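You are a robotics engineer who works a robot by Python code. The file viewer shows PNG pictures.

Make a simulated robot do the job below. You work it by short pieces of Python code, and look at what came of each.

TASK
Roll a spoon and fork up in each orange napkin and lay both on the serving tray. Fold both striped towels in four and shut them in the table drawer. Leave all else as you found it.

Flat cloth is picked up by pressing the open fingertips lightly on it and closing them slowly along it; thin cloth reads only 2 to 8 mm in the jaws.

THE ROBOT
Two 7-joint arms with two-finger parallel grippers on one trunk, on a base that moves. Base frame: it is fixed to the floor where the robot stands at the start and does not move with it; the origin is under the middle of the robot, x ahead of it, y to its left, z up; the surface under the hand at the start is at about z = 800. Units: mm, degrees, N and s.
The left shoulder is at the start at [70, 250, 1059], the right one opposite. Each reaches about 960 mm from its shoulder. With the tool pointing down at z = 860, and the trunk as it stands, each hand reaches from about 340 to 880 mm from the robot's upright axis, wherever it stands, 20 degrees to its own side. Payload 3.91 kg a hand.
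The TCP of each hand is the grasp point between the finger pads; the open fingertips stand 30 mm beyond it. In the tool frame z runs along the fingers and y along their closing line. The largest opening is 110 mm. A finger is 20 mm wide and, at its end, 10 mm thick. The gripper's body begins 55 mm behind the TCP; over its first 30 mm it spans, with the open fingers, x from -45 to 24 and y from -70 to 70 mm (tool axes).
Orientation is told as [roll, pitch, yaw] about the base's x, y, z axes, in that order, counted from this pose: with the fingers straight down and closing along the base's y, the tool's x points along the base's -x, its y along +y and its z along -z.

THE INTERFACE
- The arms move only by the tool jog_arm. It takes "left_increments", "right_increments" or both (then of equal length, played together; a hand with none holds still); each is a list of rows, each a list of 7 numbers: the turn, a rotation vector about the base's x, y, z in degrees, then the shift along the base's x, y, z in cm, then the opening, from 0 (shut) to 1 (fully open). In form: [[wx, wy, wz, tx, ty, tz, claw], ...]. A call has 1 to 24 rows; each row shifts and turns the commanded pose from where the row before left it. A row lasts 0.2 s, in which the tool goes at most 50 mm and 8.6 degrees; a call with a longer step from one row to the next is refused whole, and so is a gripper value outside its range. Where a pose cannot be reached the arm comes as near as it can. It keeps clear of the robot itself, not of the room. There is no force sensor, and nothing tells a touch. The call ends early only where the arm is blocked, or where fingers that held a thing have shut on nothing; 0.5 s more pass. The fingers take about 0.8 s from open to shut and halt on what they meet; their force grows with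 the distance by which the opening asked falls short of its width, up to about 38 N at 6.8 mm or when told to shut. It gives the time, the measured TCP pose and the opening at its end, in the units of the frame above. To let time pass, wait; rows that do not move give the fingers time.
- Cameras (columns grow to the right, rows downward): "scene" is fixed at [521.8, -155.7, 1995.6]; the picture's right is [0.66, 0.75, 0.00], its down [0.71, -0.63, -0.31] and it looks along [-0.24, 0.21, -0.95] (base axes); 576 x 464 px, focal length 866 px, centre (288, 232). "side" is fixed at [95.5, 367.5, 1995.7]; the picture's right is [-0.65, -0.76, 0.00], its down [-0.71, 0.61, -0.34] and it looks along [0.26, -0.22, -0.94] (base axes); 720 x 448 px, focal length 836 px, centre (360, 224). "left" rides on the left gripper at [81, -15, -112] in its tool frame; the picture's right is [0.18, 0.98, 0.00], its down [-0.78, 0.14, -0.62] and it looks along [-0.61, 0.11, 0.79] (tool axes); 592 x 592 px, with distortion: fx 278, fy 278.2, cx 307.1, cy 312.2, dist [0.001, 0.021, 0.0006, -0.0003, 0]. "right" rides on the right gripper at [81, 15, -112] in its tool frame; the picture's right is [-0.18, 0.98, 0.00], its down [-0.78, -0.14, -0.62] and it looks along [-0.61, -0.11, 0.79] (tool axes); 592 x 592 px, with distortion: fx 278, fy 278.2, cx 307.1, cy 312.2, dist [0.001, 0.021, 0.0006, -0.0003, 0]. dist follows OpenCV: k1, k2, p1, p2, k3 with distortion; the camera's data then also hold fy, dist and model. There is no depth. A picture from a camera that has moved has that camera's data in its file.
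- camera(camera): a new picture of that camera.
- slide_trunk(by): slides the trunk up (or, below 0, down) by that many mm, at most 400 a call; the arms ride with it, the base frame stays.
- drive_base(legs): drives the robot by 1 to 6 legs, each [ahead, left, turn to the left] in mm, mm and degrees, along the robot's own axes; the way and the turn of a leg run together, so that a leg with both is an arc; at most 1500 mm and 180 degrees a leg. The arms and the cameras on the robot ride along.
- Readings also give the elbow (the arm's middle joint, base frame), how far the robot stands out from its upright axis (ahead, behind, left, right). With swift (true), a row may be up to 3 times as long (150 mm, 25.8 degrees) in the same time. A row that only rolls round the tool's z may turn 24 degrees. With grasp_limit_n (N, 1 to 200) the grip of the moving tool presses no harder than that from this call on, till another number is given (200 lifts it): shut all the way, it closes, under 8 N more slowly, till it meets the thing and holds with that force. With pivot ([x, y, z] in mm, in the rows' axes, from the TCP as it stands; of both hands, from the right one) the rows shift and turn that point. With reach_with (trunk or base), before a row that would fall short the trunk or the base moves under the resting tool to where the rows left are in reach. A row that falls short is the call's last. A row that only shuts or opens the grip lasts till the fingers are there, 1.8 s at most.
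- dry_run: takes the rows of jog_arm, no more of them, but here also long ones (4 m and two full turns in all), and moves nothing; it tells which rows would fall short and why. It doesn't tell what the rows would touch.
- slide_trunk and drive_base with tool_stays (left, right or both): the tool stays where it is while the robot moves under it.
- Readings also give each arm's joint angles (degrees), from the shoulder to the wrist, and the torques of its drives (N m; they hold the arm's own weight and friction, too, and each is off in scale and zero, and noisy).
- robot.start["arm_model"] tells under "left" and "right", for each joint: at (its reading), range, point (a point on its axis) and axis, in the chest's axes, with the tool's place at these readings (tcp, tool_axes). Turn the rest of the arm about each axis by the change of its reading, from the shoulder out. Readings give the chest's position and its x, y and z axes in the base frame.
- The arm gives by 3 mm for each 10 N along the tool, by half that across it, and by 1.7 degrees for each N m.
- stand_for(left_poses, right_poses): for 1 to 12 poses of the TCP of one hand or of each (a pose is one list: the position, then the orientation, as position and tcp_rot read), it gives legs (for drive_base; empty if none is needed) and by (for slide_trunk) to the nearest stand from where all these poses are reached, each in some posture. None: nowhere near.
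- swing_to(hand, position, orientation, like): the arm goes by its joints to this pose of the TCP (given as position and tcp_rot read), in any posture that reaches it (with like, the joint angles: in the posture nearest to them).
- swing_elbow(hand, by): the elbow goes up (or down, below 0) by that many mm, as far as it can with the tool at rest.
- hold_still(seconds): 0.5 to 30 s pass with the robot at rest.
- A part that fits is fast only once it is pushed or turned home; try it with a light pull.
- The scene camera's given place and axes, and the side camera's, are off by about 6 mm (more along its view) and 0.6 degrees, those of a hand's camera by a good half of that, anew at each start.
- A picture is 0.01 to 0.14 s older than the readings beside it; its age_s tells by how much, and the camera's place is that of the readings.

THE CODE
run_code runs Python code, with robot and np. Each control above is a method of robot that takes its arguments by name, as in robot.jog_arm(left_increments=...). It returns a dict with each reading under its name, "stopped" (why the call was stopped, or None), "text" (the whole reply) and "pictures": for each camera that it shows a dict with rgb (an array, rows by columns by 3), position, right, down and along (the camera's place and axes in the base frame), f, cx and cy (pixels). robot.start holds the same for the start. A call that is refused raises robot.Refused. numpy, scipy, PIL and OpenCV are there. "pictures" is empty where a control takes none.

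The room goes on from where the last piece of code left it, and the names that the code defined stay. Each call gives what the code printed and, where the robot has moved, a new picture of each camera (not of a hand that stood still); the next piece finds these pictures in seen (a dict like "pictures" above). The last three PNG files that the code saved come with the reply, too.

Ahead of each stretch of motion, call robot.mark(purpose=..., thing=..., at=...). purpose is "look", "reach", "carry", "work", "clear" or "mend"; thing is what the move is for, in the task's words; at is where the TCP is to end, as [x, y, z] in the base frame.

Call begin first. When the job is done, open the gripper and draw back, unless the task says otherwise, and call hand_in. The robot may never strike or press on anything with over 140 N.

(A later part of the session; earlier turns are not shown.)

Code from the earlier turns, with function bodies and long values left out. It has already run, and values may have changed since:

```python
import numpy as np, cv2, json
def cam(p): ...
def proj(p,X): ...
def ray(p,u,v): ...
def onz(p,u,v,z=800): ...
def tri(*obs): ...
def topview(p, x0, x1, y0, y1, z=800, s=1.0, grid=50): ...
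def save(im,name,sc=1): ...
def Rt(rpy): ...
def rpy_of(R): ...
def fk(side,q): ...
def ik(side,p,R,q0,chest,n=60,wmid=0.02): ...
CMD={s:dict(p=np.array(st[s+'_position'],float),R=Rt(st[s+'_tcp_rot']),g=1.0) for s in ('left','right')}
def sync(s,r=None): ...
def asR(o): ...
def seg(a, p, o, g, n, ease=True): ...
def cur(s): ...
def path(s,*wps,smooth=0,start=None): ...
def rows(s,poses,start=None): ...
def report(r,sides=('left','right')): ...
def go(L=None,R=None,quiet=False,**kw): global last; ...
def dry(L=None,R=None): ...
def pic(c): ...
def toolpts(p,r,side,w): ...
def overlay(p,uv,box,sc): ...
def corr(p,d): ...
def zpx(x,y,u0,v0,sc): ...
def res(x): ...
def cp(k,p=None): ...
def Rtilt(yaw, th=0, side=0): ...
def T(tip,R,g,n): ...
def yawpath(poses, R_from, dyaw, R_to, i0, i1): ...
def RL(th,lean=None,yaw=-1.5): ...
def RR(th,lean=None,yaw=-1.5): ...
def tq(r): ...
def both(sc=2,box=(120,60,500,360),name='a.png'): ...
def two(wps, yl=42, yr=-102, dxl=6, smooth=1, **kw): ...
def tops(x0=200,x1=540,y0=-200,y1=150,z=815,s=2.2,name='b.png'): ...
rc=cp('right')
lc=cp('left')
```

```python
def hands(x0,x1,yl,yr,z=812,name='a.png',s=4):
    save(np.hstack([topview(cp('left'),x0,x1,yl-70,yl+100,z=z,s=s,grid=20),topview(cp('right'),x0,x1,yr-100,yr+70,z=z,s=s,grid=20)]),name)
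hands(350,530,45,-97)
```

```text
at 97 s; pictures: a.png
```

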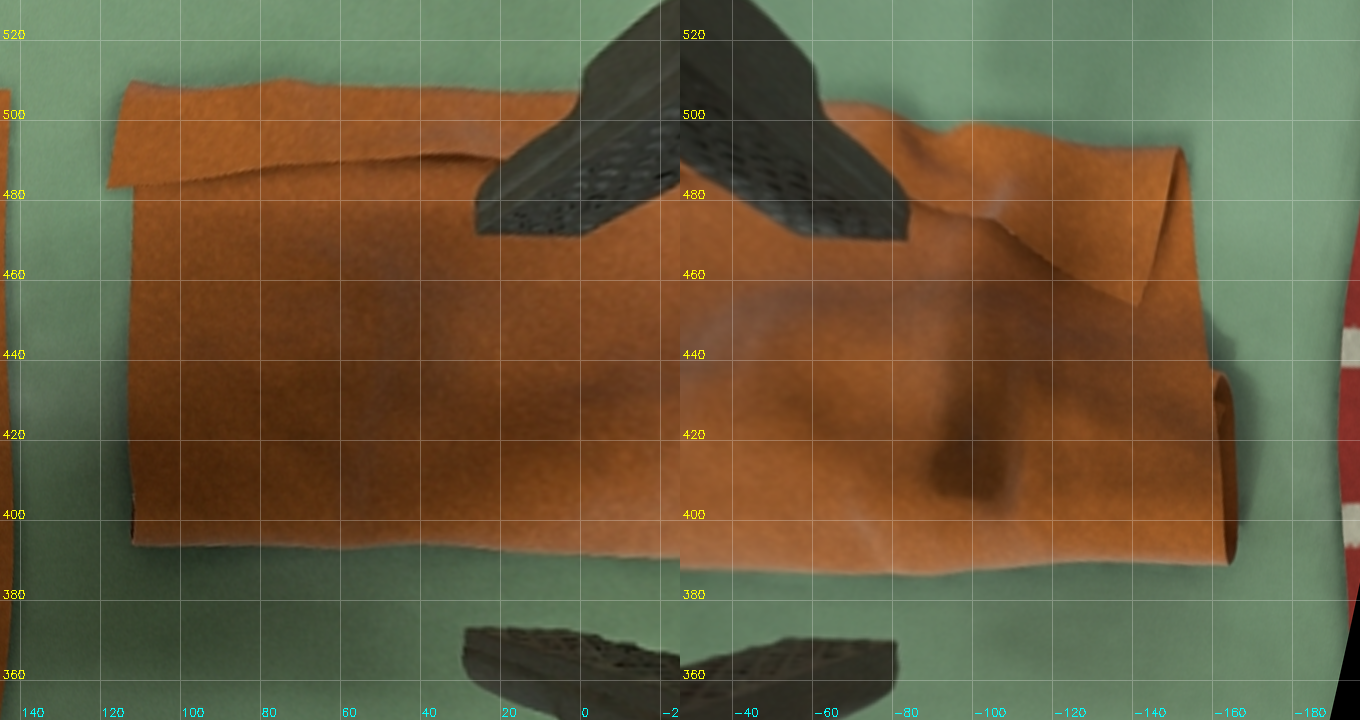

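```python
robot.mark(purpose='reach',thing='right napkin roll',at=[418,-93,836])
r=two([(418,805.5,0,76,4)],yl=42,yr=-92,dxl=4,smooth=0)
both(3,(150,20,450,350),'b.png')
r=two([(414,805.5,0,40,5),(414,805.5,0,0,4)],yl=42,yr=-92,dxl=3,smooth=0,grasp_limit_n=12)
both(3,(150,20,450,350))
tops(300,560,name='c.png')
```

```text
t 98.1 stopped None base [-146.6, 132.7, -0.3] chest z 1051.6
  left [422.6  42.5 835.5] [ -0.1  -1.8 -91.6] w 75.6 err [ 0.6 -0.5  0. ] q [ 107.    2. -116.   85.  112.  -66.  -17.]
  right [418.6 -93.1 834.9] [-0.1 -2.2 88.3] w 75.0 err [ 0.6 -0.1 -0.6] q [ 92.  48. -96. 107.  90. -83. -30.]
t 103.5 stopped None base [-146.7, 132.7, -0.3] chest z 1053.6
  left [418.   42.3 837. ] [  0.3  -1.9 -91.2] w 13.5 err [ 1.  -0.7  1.5] q [ 108.    2. -116.   86.  111.  -65.  -16.]
  right [414.6 -92.4 836.3] [ 0.  -2.  88.7] w 27.9 err [0.6 0.6 0.8] q [ 91.  48. -96. 107.  90. -84. -30.]
at 104 s; pictures: scene, right, left, side, b.png, a.png, c.png
```

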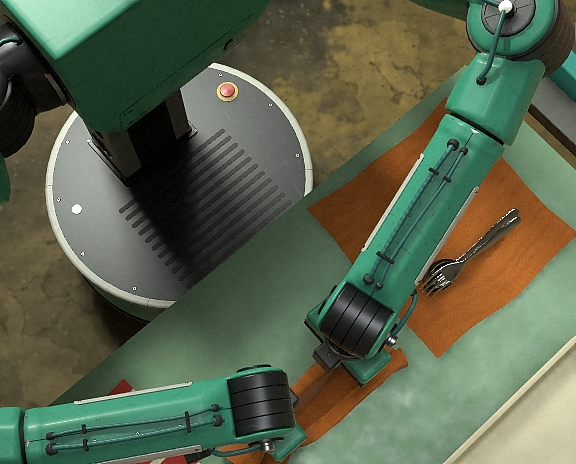

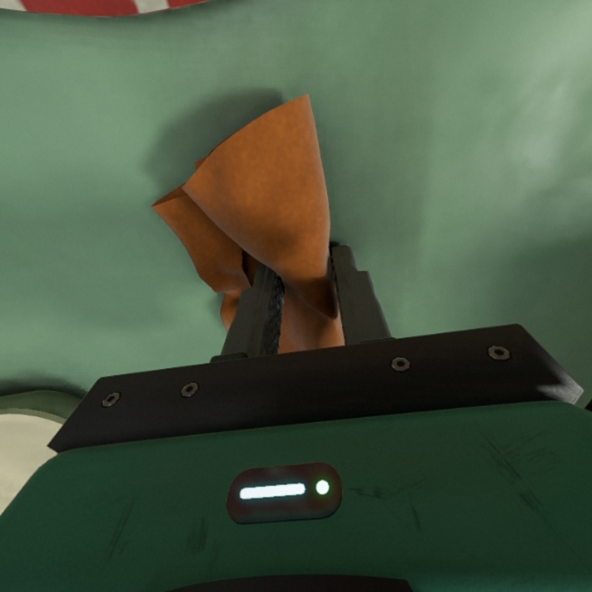

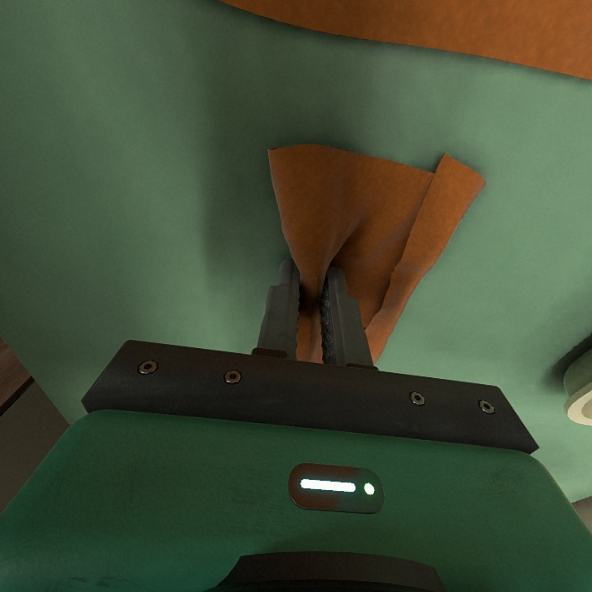

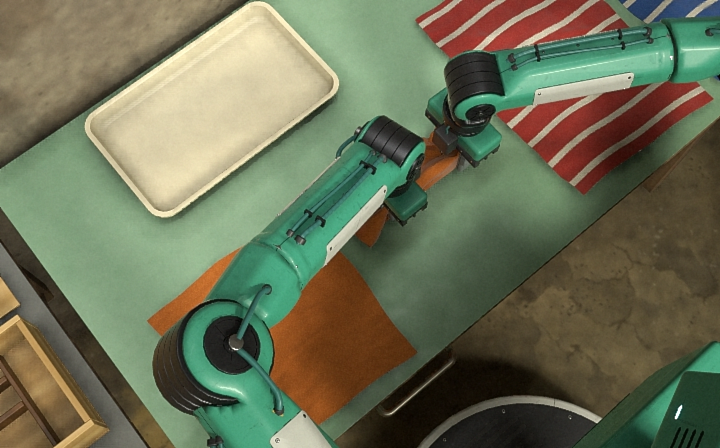

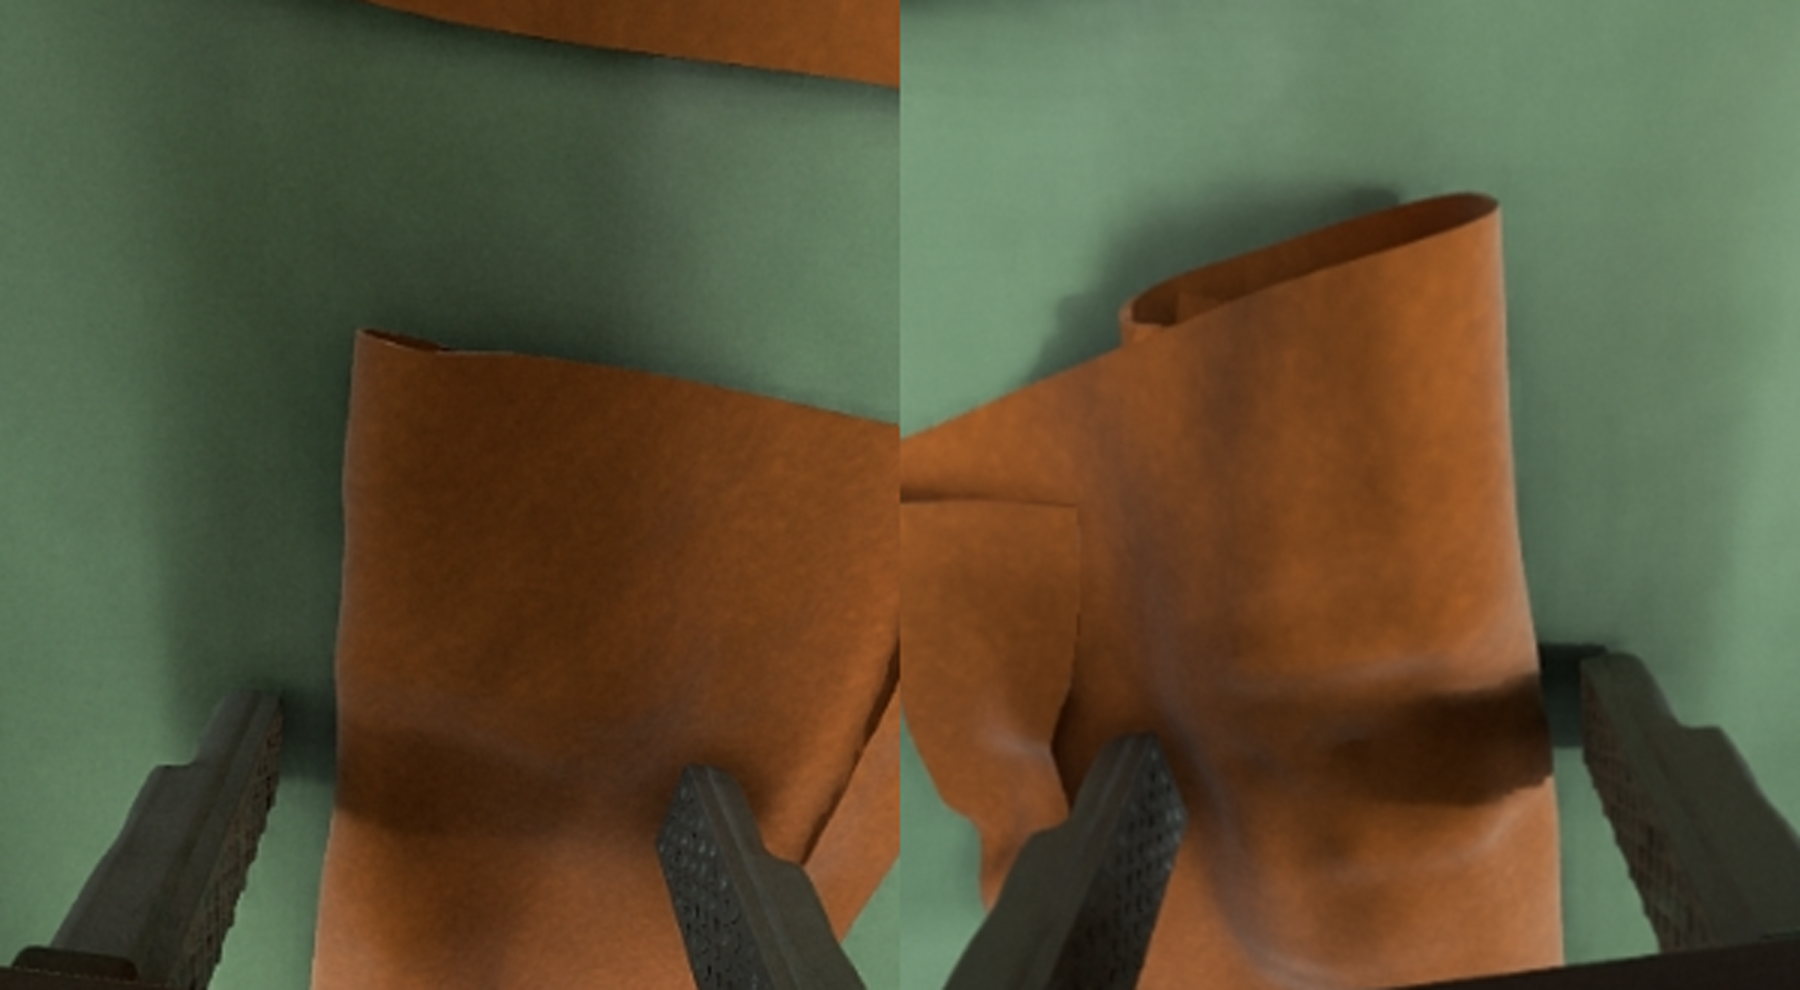

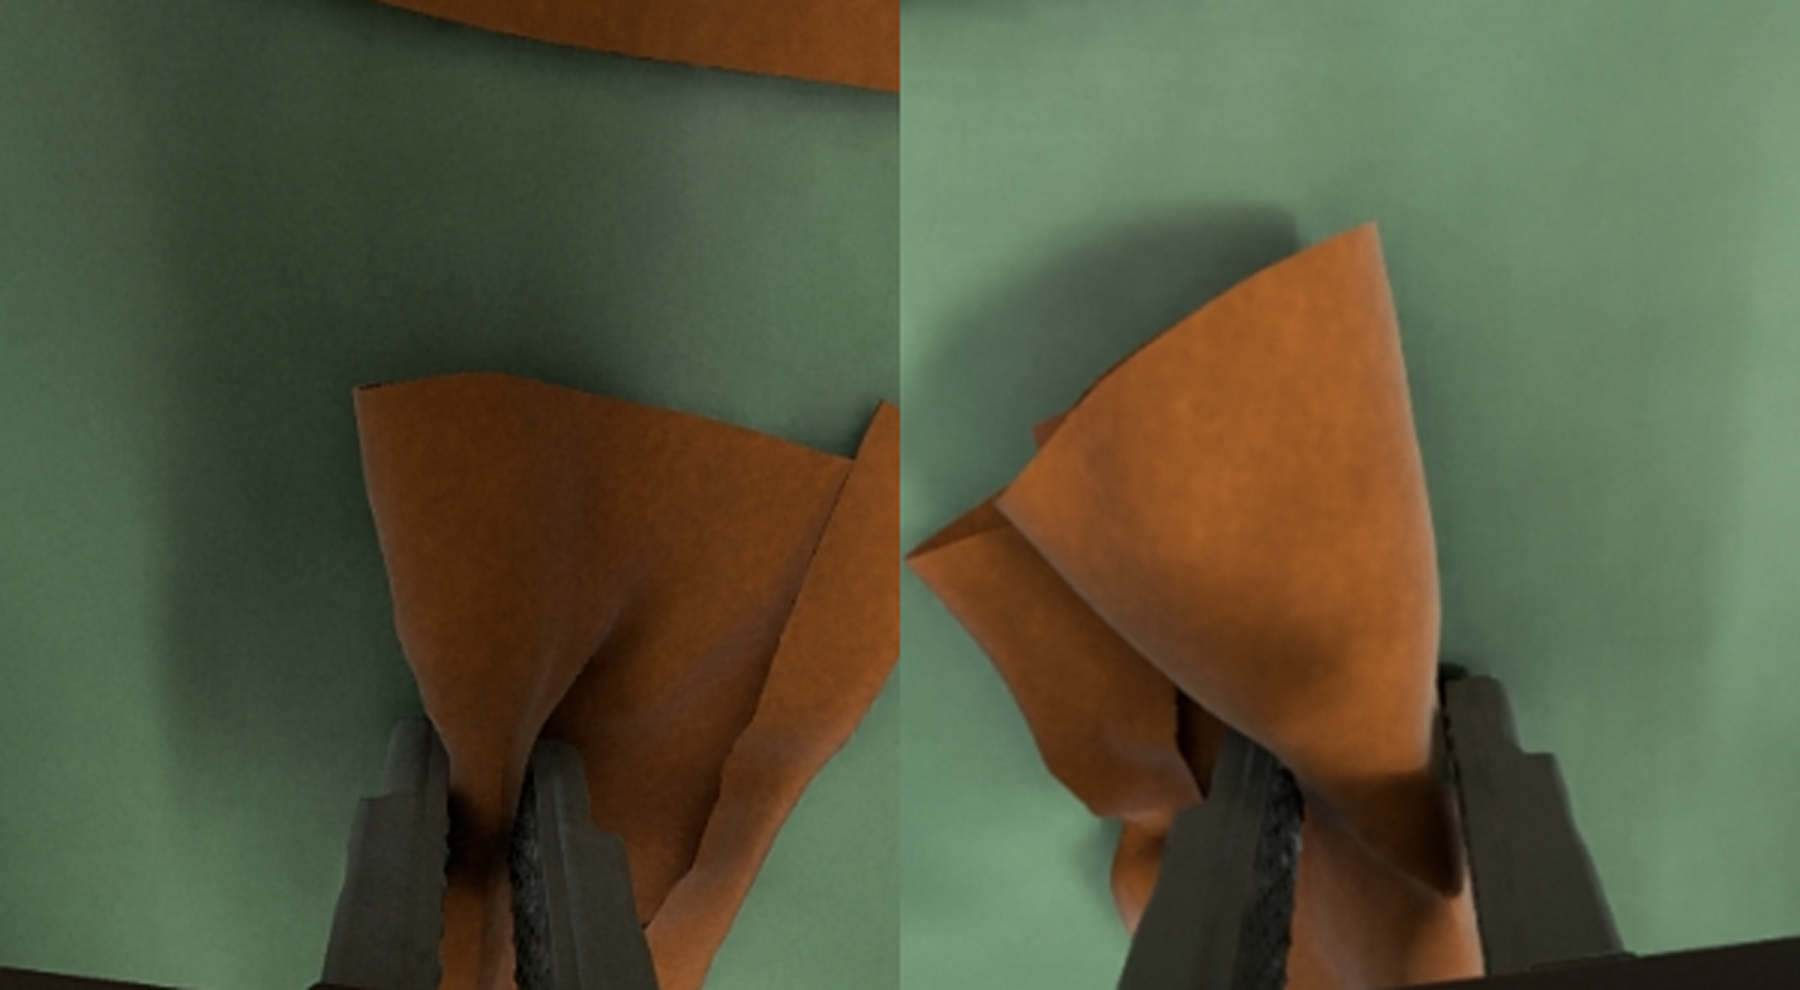

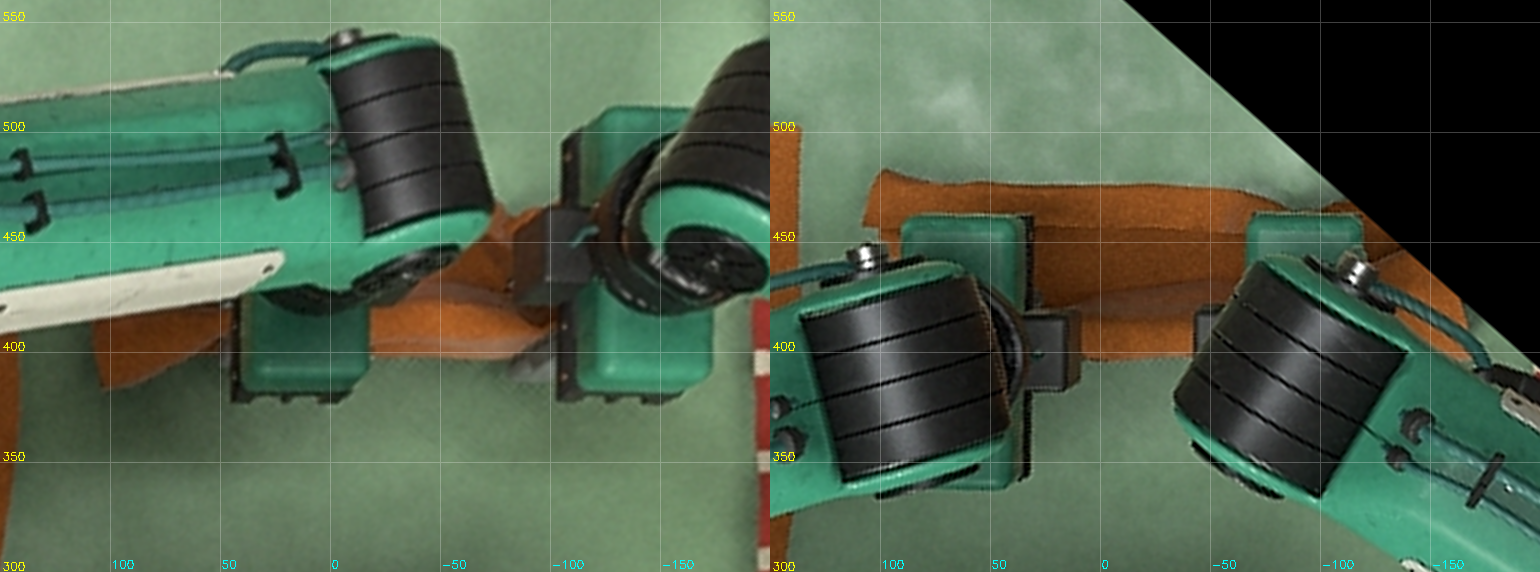

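```python
robot.mark(purpose='carry',thing='right napkin roll',at=[480,-60,925])
pl=path('left',T([422,44,865],RL(0),0,3),T([490,76,895],RL(6),0,4),smooth=1)
pr=path('right',T([419,-90,865],RR(0),0,3),T([487,-58,895],RR(6),0,4),smooth=1)
r=go(L=pl,R=pr)
both(3,(150,50,450,350))
tops(330,640,-170,200,z=880,name='c.png')
```

```text
STOPPED time: 105.0
left_position: [430.7, 48.9, 896.8]
left_tcp_rot: [0.6, -2.1, -91.3]
left_gripper_width: 3.3
left_joint angles: [112.0, 3.9, -113.6, 84.4, 115.2, -69.7, -19.2]
left_joint torques: [24.04, 3.29, 9.21, -3.58, -0.2, 0.09, -0.08]
left_elbow: [297.9, 389.1, 1196.0]
right_position: [428.6, -87.4, 896.4]
right_tcp_rot: [-0.4, -2.1, 88.6]
right_gripper_width: 10.2
right_joint angles: [95.8, 46.5, -92.2, 104.7, 94.8, -88.9, -30.6]
right_joint torques: [17.29, 1.95, 14.35, -0.41, -0.05, -0.13, 0.15]
right_elbow: [209.0, -396.1, 1082.0]
left joints allow a turn about the tool's z of: [150.0, -210.0]
right joints allow a turn about the tool's z of: [200.0, -140.0]
trunk travel left (down, up
t 105.0 stopped stopped in row 4 (right hand): the held thing left the tool; the commanded pose is now the measured one base [-146.7, 132.7, -0.3] chest z 1052.9
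  left [430.7  48.9 896.8] [  0.6  -2.1 -91.3] w 3.3 err [0. 0. 0.] q [ 112.    4. -114.   84.  115.  -70.  -19.]
  right [428.6 -87.4 896.4] [-0.4 -2.1 88.6] w 10.2 err [0. 0. 0.] q [ 96.  46. -92. 105.  95. -89. -31.]
at 106 s; pictures: scene, right, left, side, a.png, c.png
```

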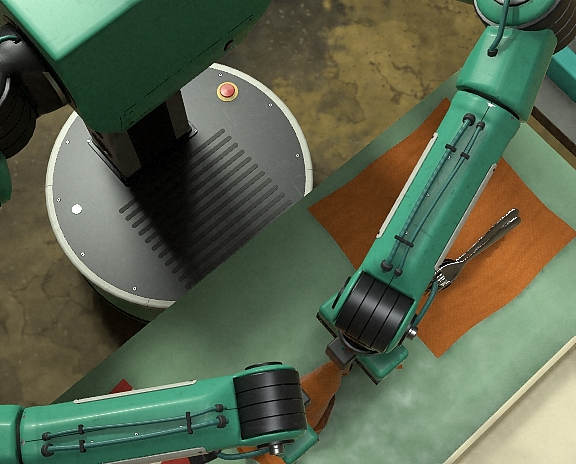

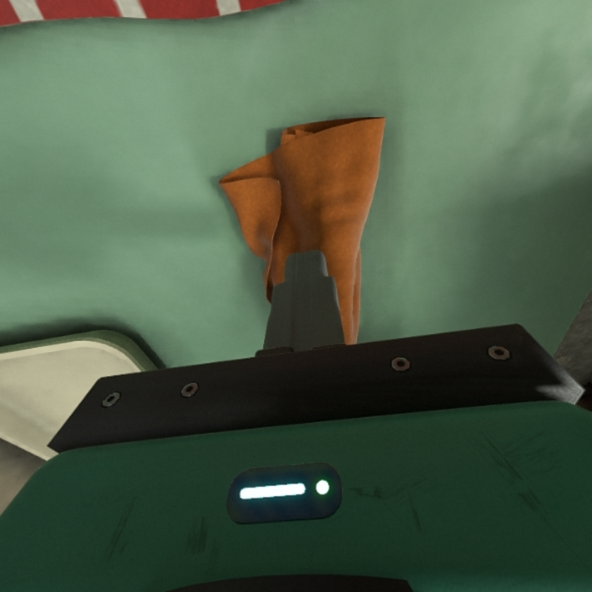

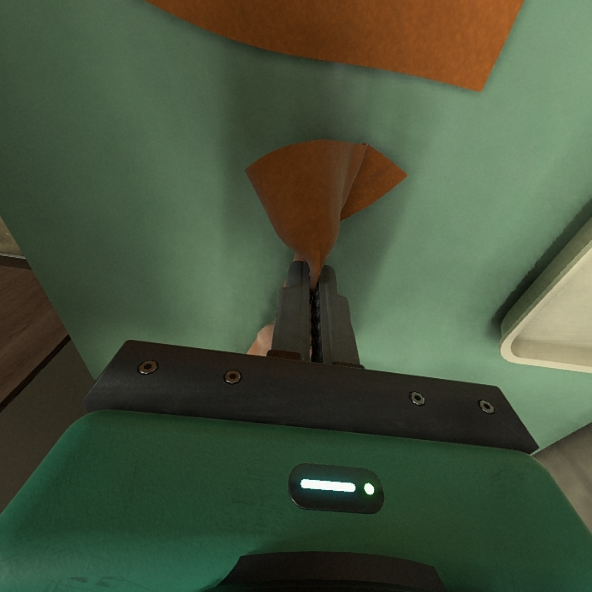

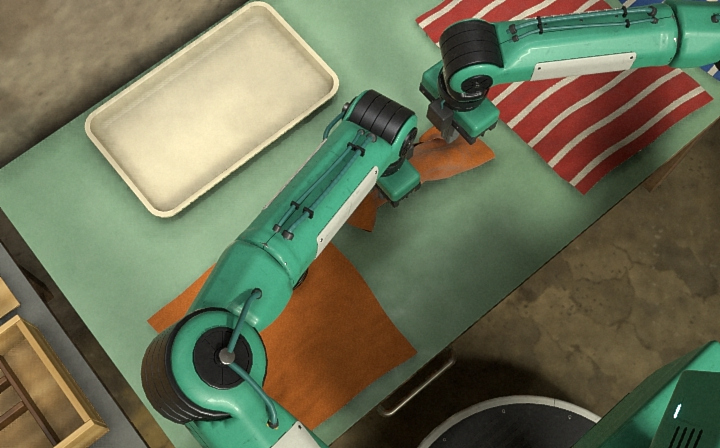

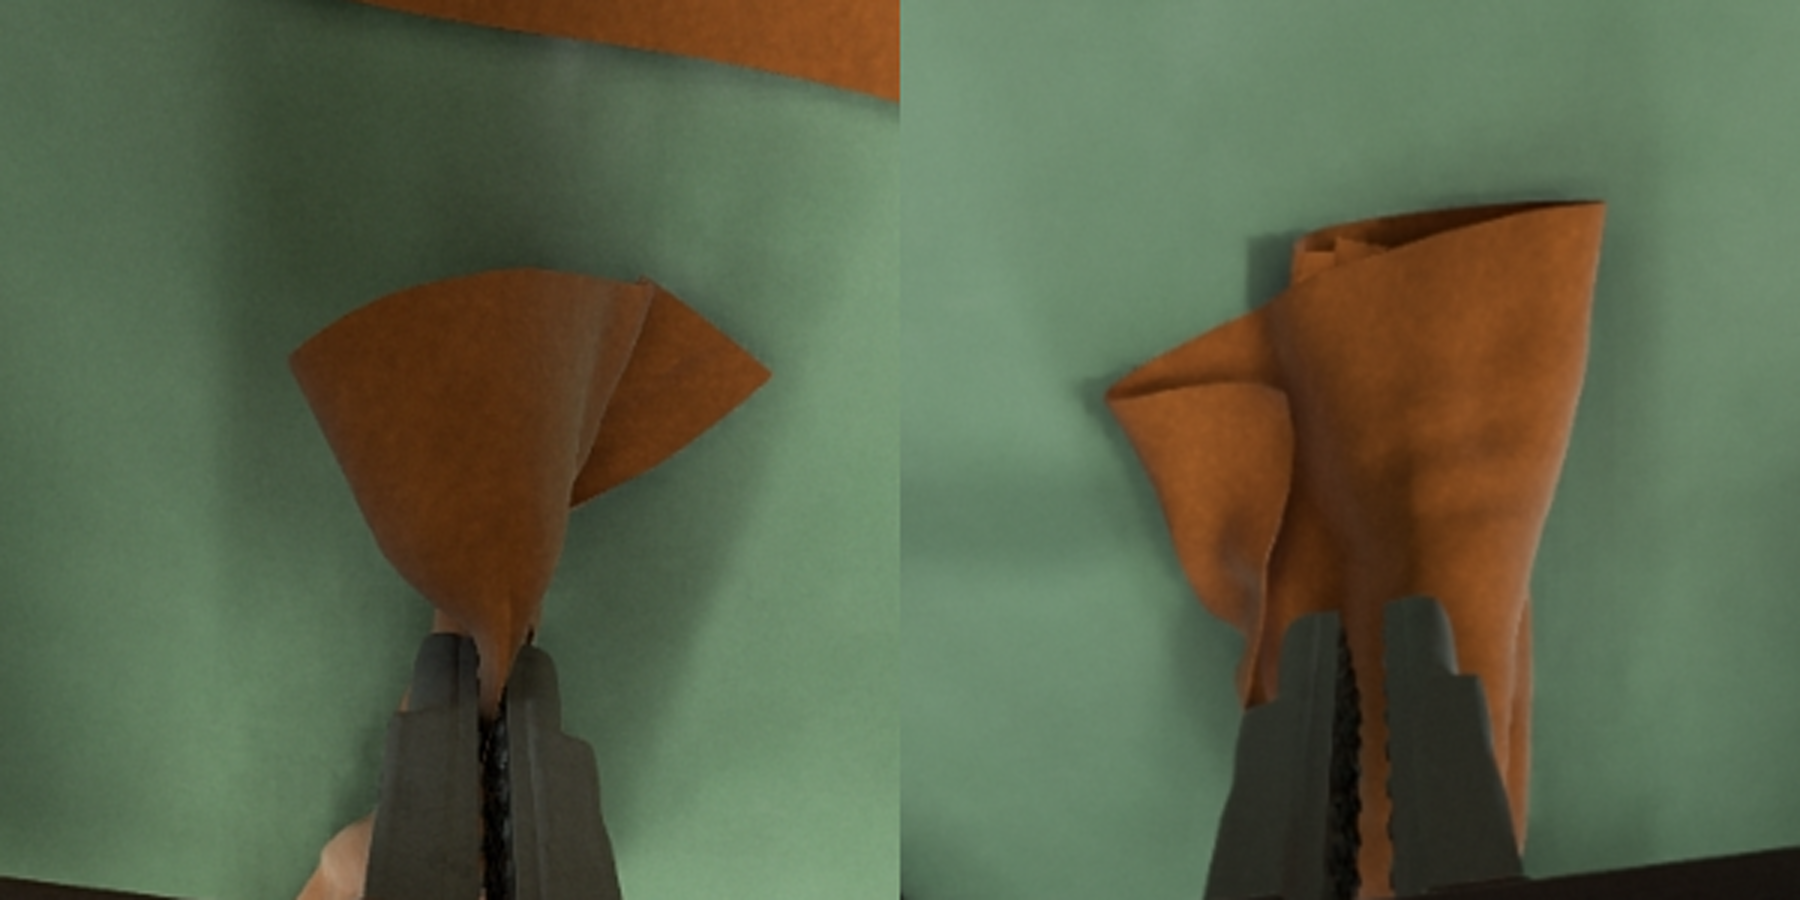

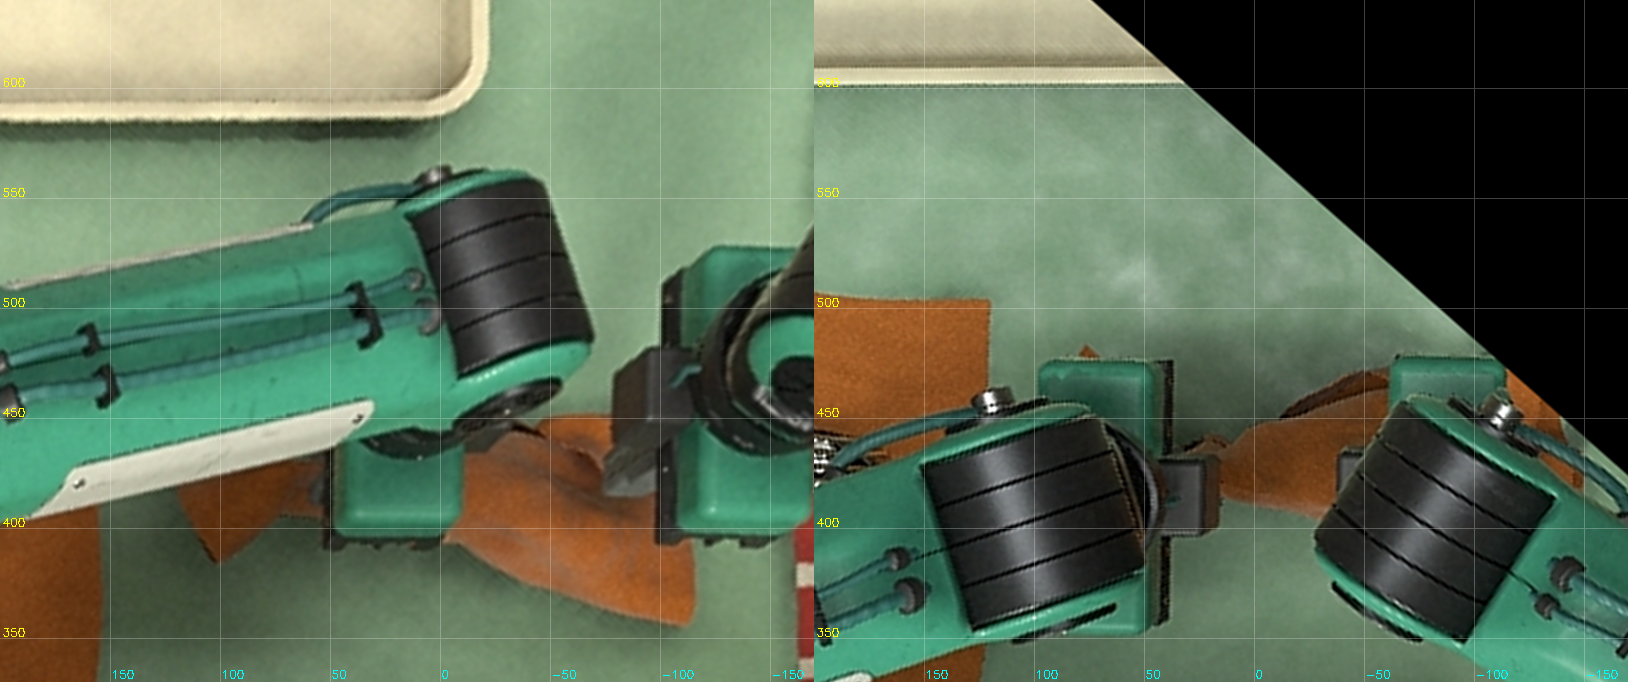

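```python
rc=cp('right')
save(topview(rc,350,510,-190,-20,z=812,s=5,grid=20),'a.png')
save(rc['rgb'][90:350,190:420],'b.png',4.5)
save(np.hstack([cp('side')['rgb'][100:250,330:520],cp('scene')['rgb'][314:464,220:410]]),'c.png',4)
```

```text
at 110 s; pictures: a.png, b.png, c.png
```

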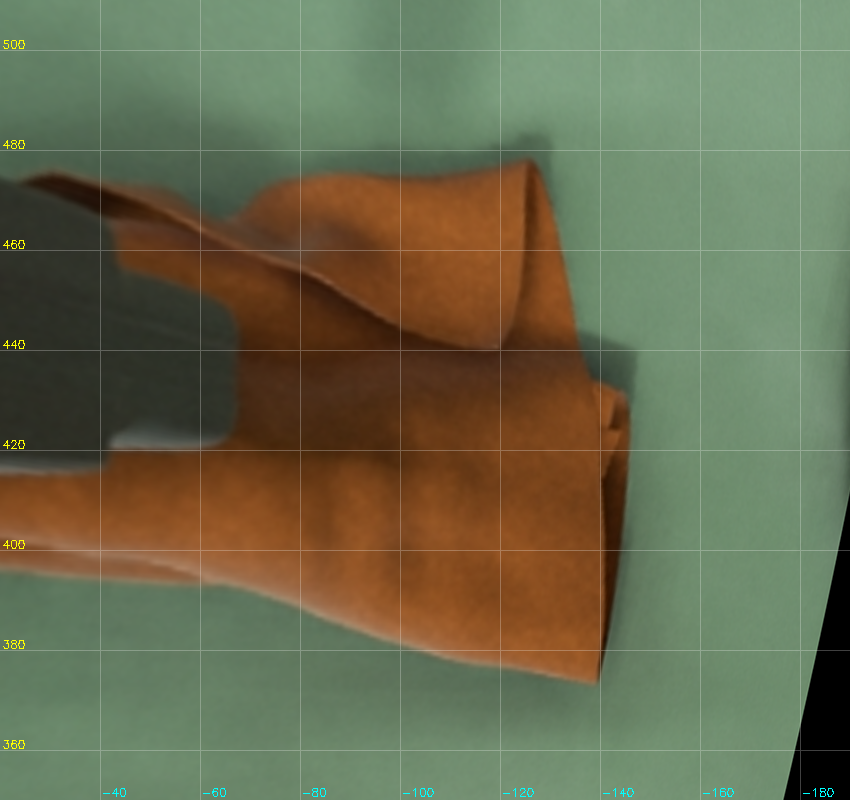

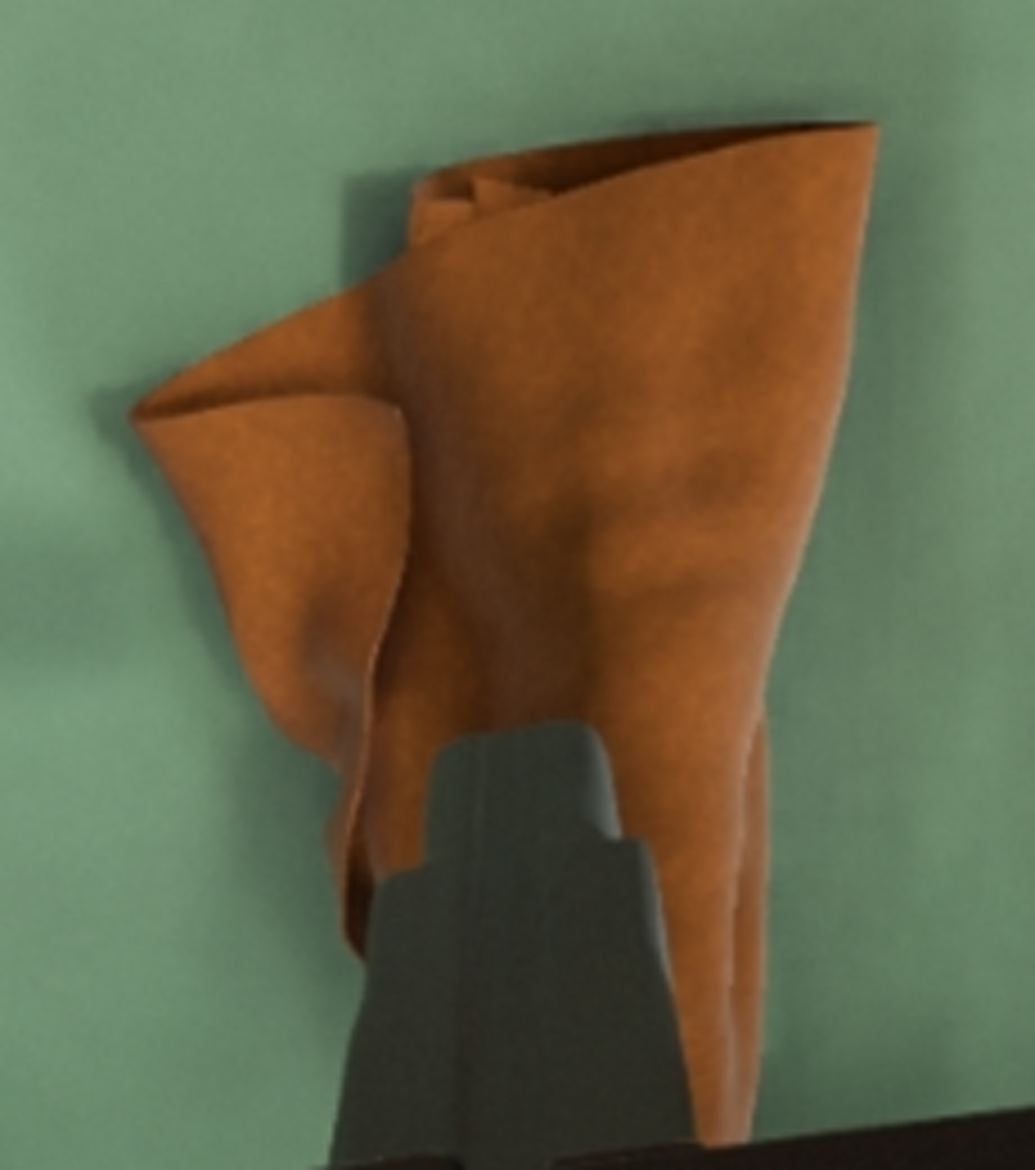

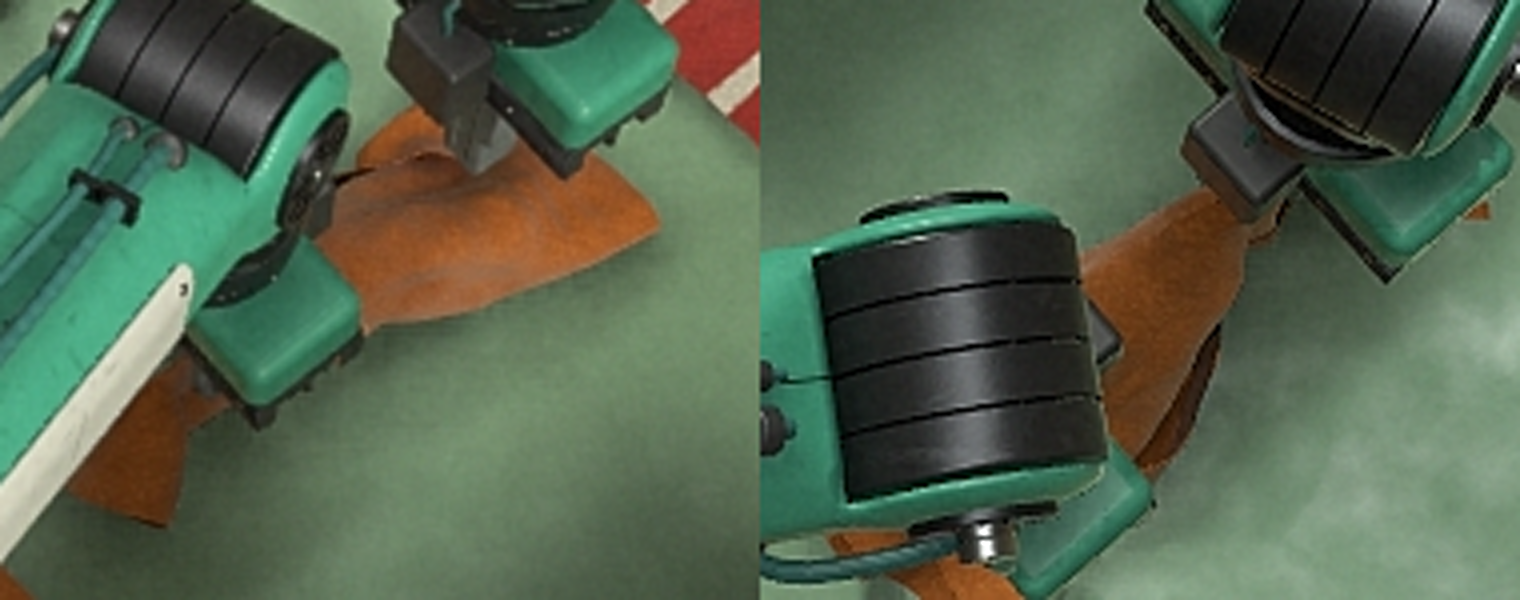

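```python
robot.mark(purpose='mend',thing='right napkin roll',at=[402,-127,834])
CMD['left']['g']=0
pr=path('right',T([406,-124,850],RR(0),56,4),T([401.5,-127,803],RR(0),56,4),smooth=1)
r=go(L=[cur('left')]*len(pr),R=pr,grasp_limit_n=30);tq(r)
both(3,(150,50,450,350))
```

```text
t 112.2 stopped None base [-146.6, 132.7, -0.3] chest z 1053.0
  left [430.7  48.8 896.7] [  0.5  -2.  -91.3] w 2.7 err [ 0.  -0.1 -0.1] q [ 112.    4. -114.   84.  115.  -70.  -19.]
  right [ 401.6 -127.5  834.9] [-0.2 -2.  88.5] w 55.8 err [0.1 0.5 1.9] q [ 91.  53. -95. 110.  90. -84. -32.]
   tq [23.98, 1.74, 8.28, -4.49, -0.16, 0.01, -0.08] [14.24, 2.18, 10.29, 0.26, 0.27, -0.33, 0.22]
at 112 s; pictures: scene, right, side, a.png
```

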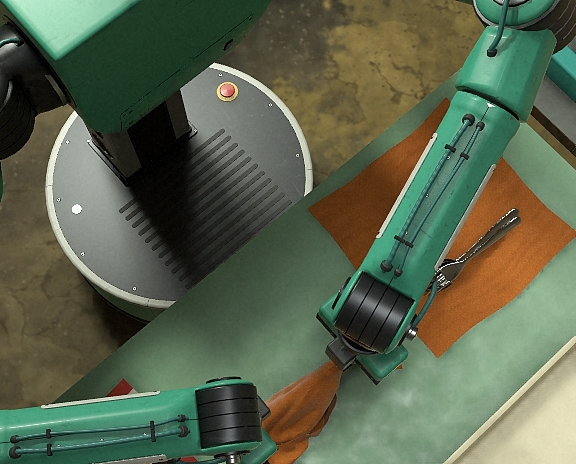

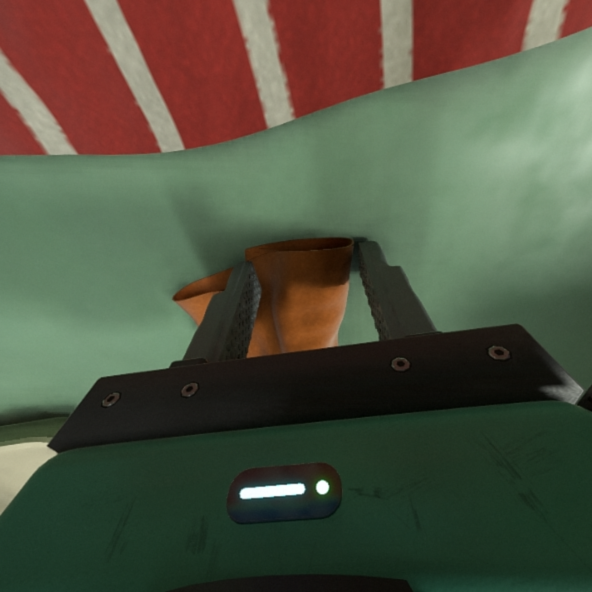

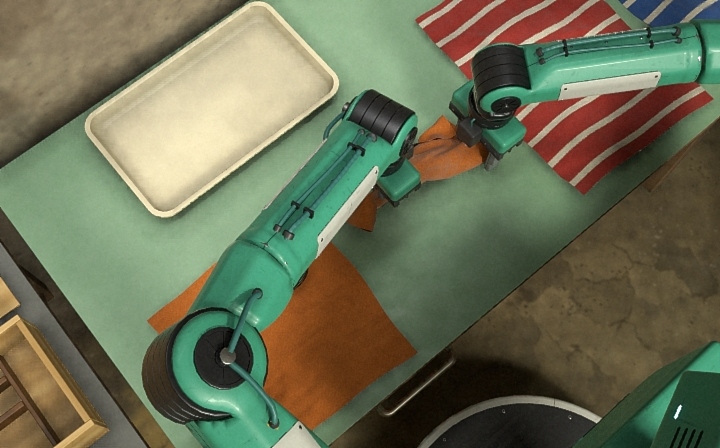

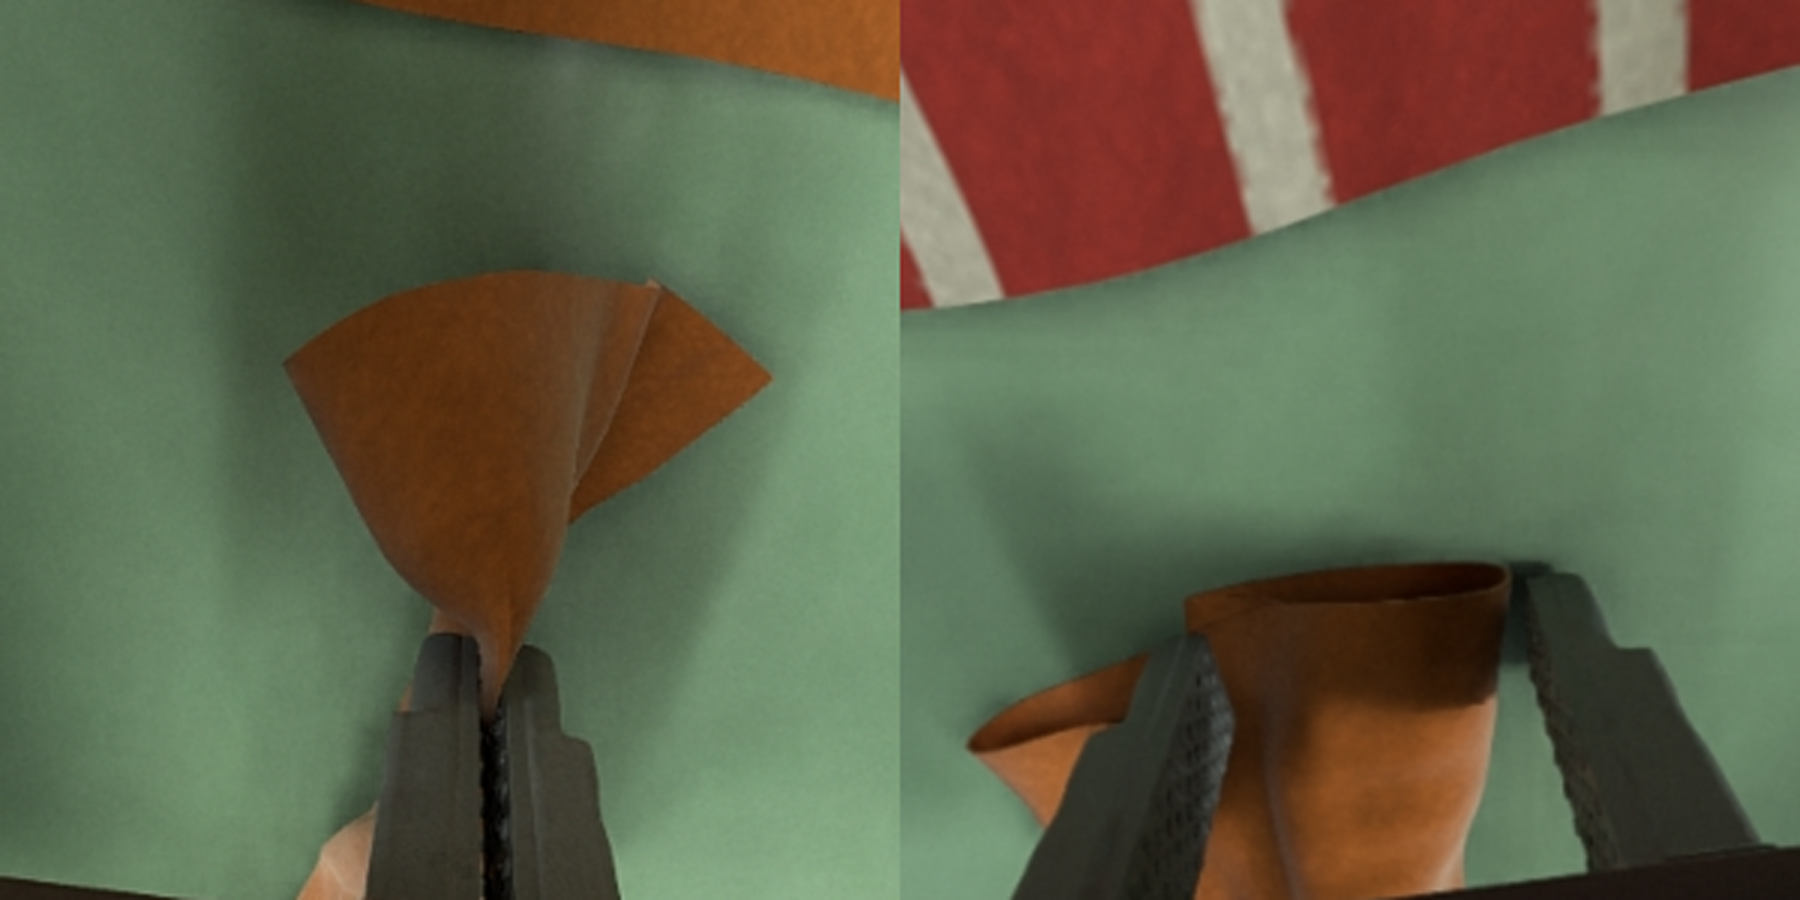

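```python
r=go(R=path('right',T([420,-127,802.5],RR(0),0,9)),grasp_limit_n=30);tq(r)
both(3,(150,120,450,350))
```

```text
t 114.7 stopped None base [-146.7, 132.7, -0.3] chest z 1052.8
  right [ 419.5 -127.8  836. ] [-0.2 -2.2 88.5] w 3.6 err [-0.5  0.2  3.5] q [ 91.  52. -94. 106.  90. -84. -34.]
   tq [24.34, 2.11, 8.26, -4.11, -0.14, -0.07, -0.05] [13.4, 2.85, 8.99, -1.67, -0.84, -0.24, 0.12]
at 115 s; pictures: scene, right, side, a.png
```

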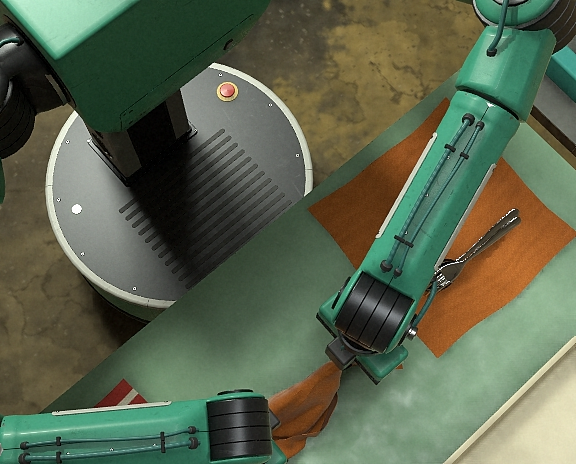

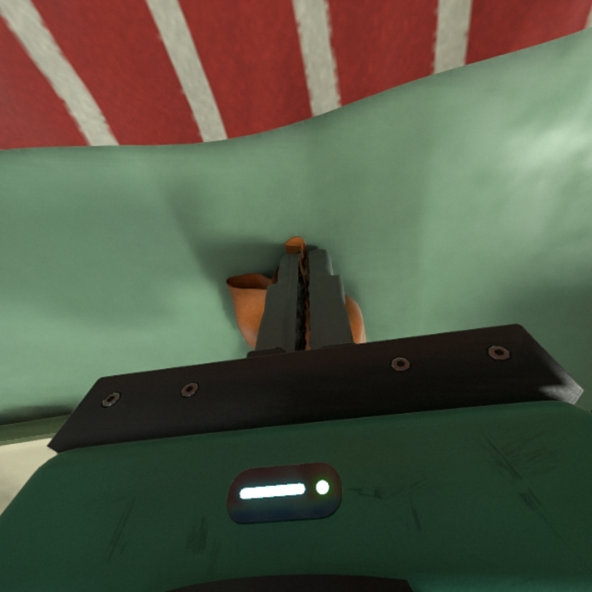

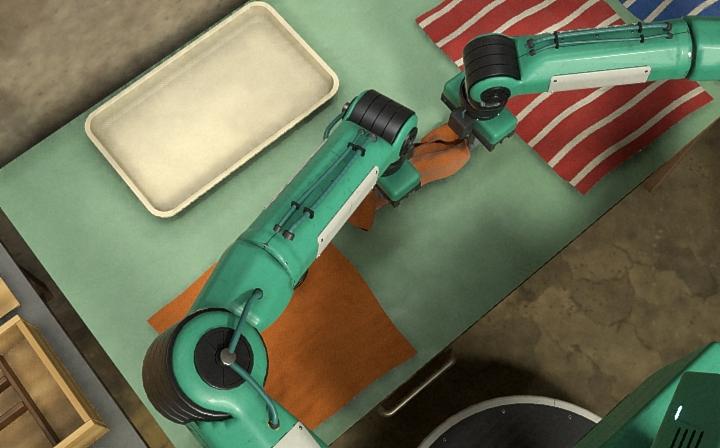

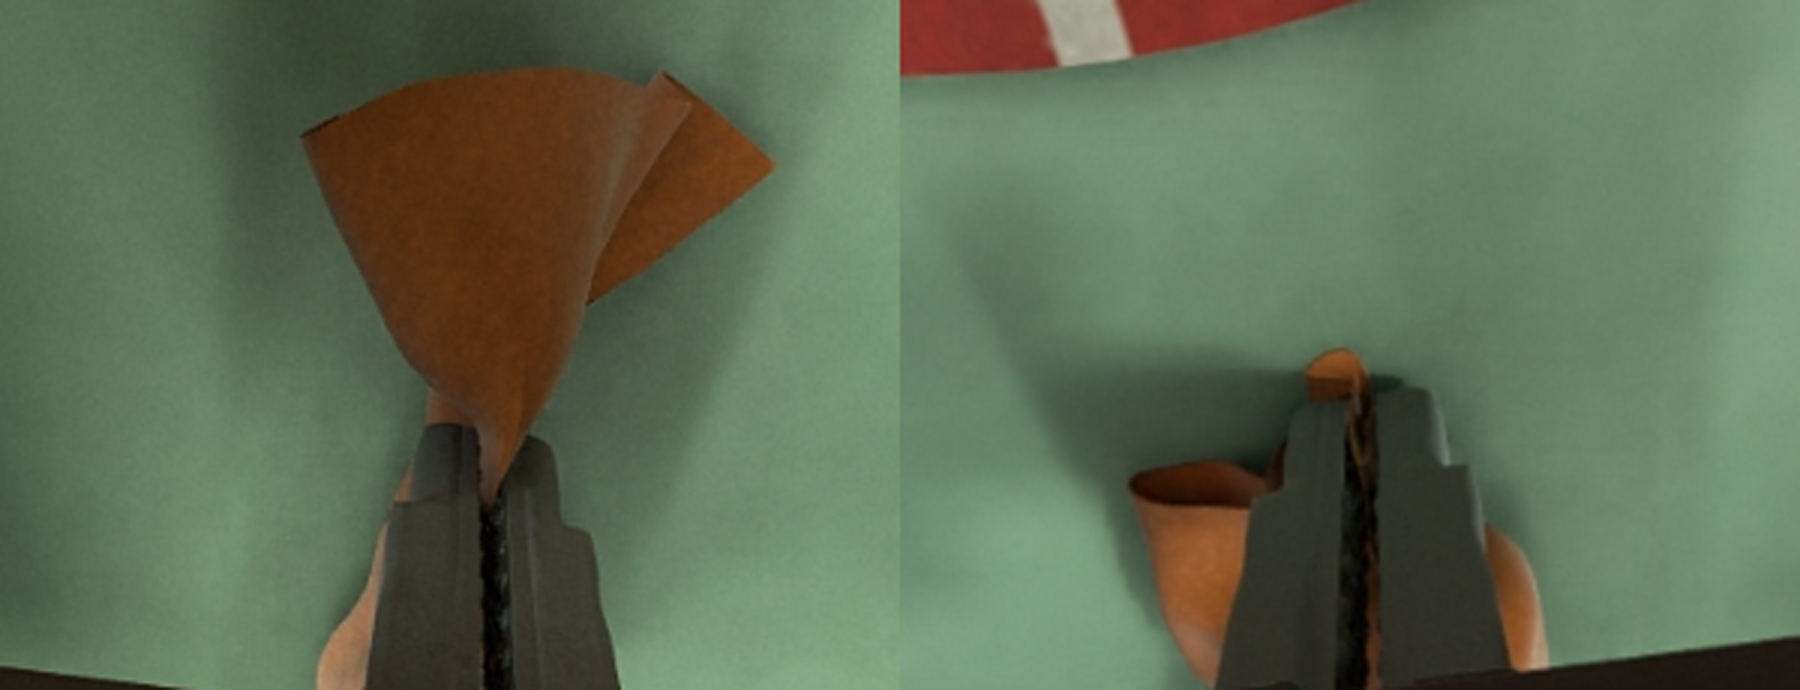

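```python
pl=path('left',T([440,50,885],RL(0),0,7))
pr=path('right',T([436,-131,876],RR(0),0,7))
r=go(L=pl,R=pr)
both(3,(150,100,450,360))
save(np.hstack([cp('side')['rgb'][100:250,330:520],cp('scene')['rgb'][314:464,220:410]]),'c.png',4)
```

```text
t 116.5 stopped None base [-146.7, 132.7, -0.3] chest z 1053.9
  left [440.   50.9 915. ] [ -0.3  -2.1 -91.3] w 2.7 err [-0.  -0.1  0. ] q [ 112.    4. -112.   82.  116.  -72.  -21.]
  right [ 436.2 -132.2  905.8] [-0.1 -2.  88.5] w 3.6 err [ 0.2 -0.2 -0.2] q [ 96.  51. -92. 103.  96. -90. -36.]
at 117 s; pictures: scene, right, left, side, a.png, c.png
```

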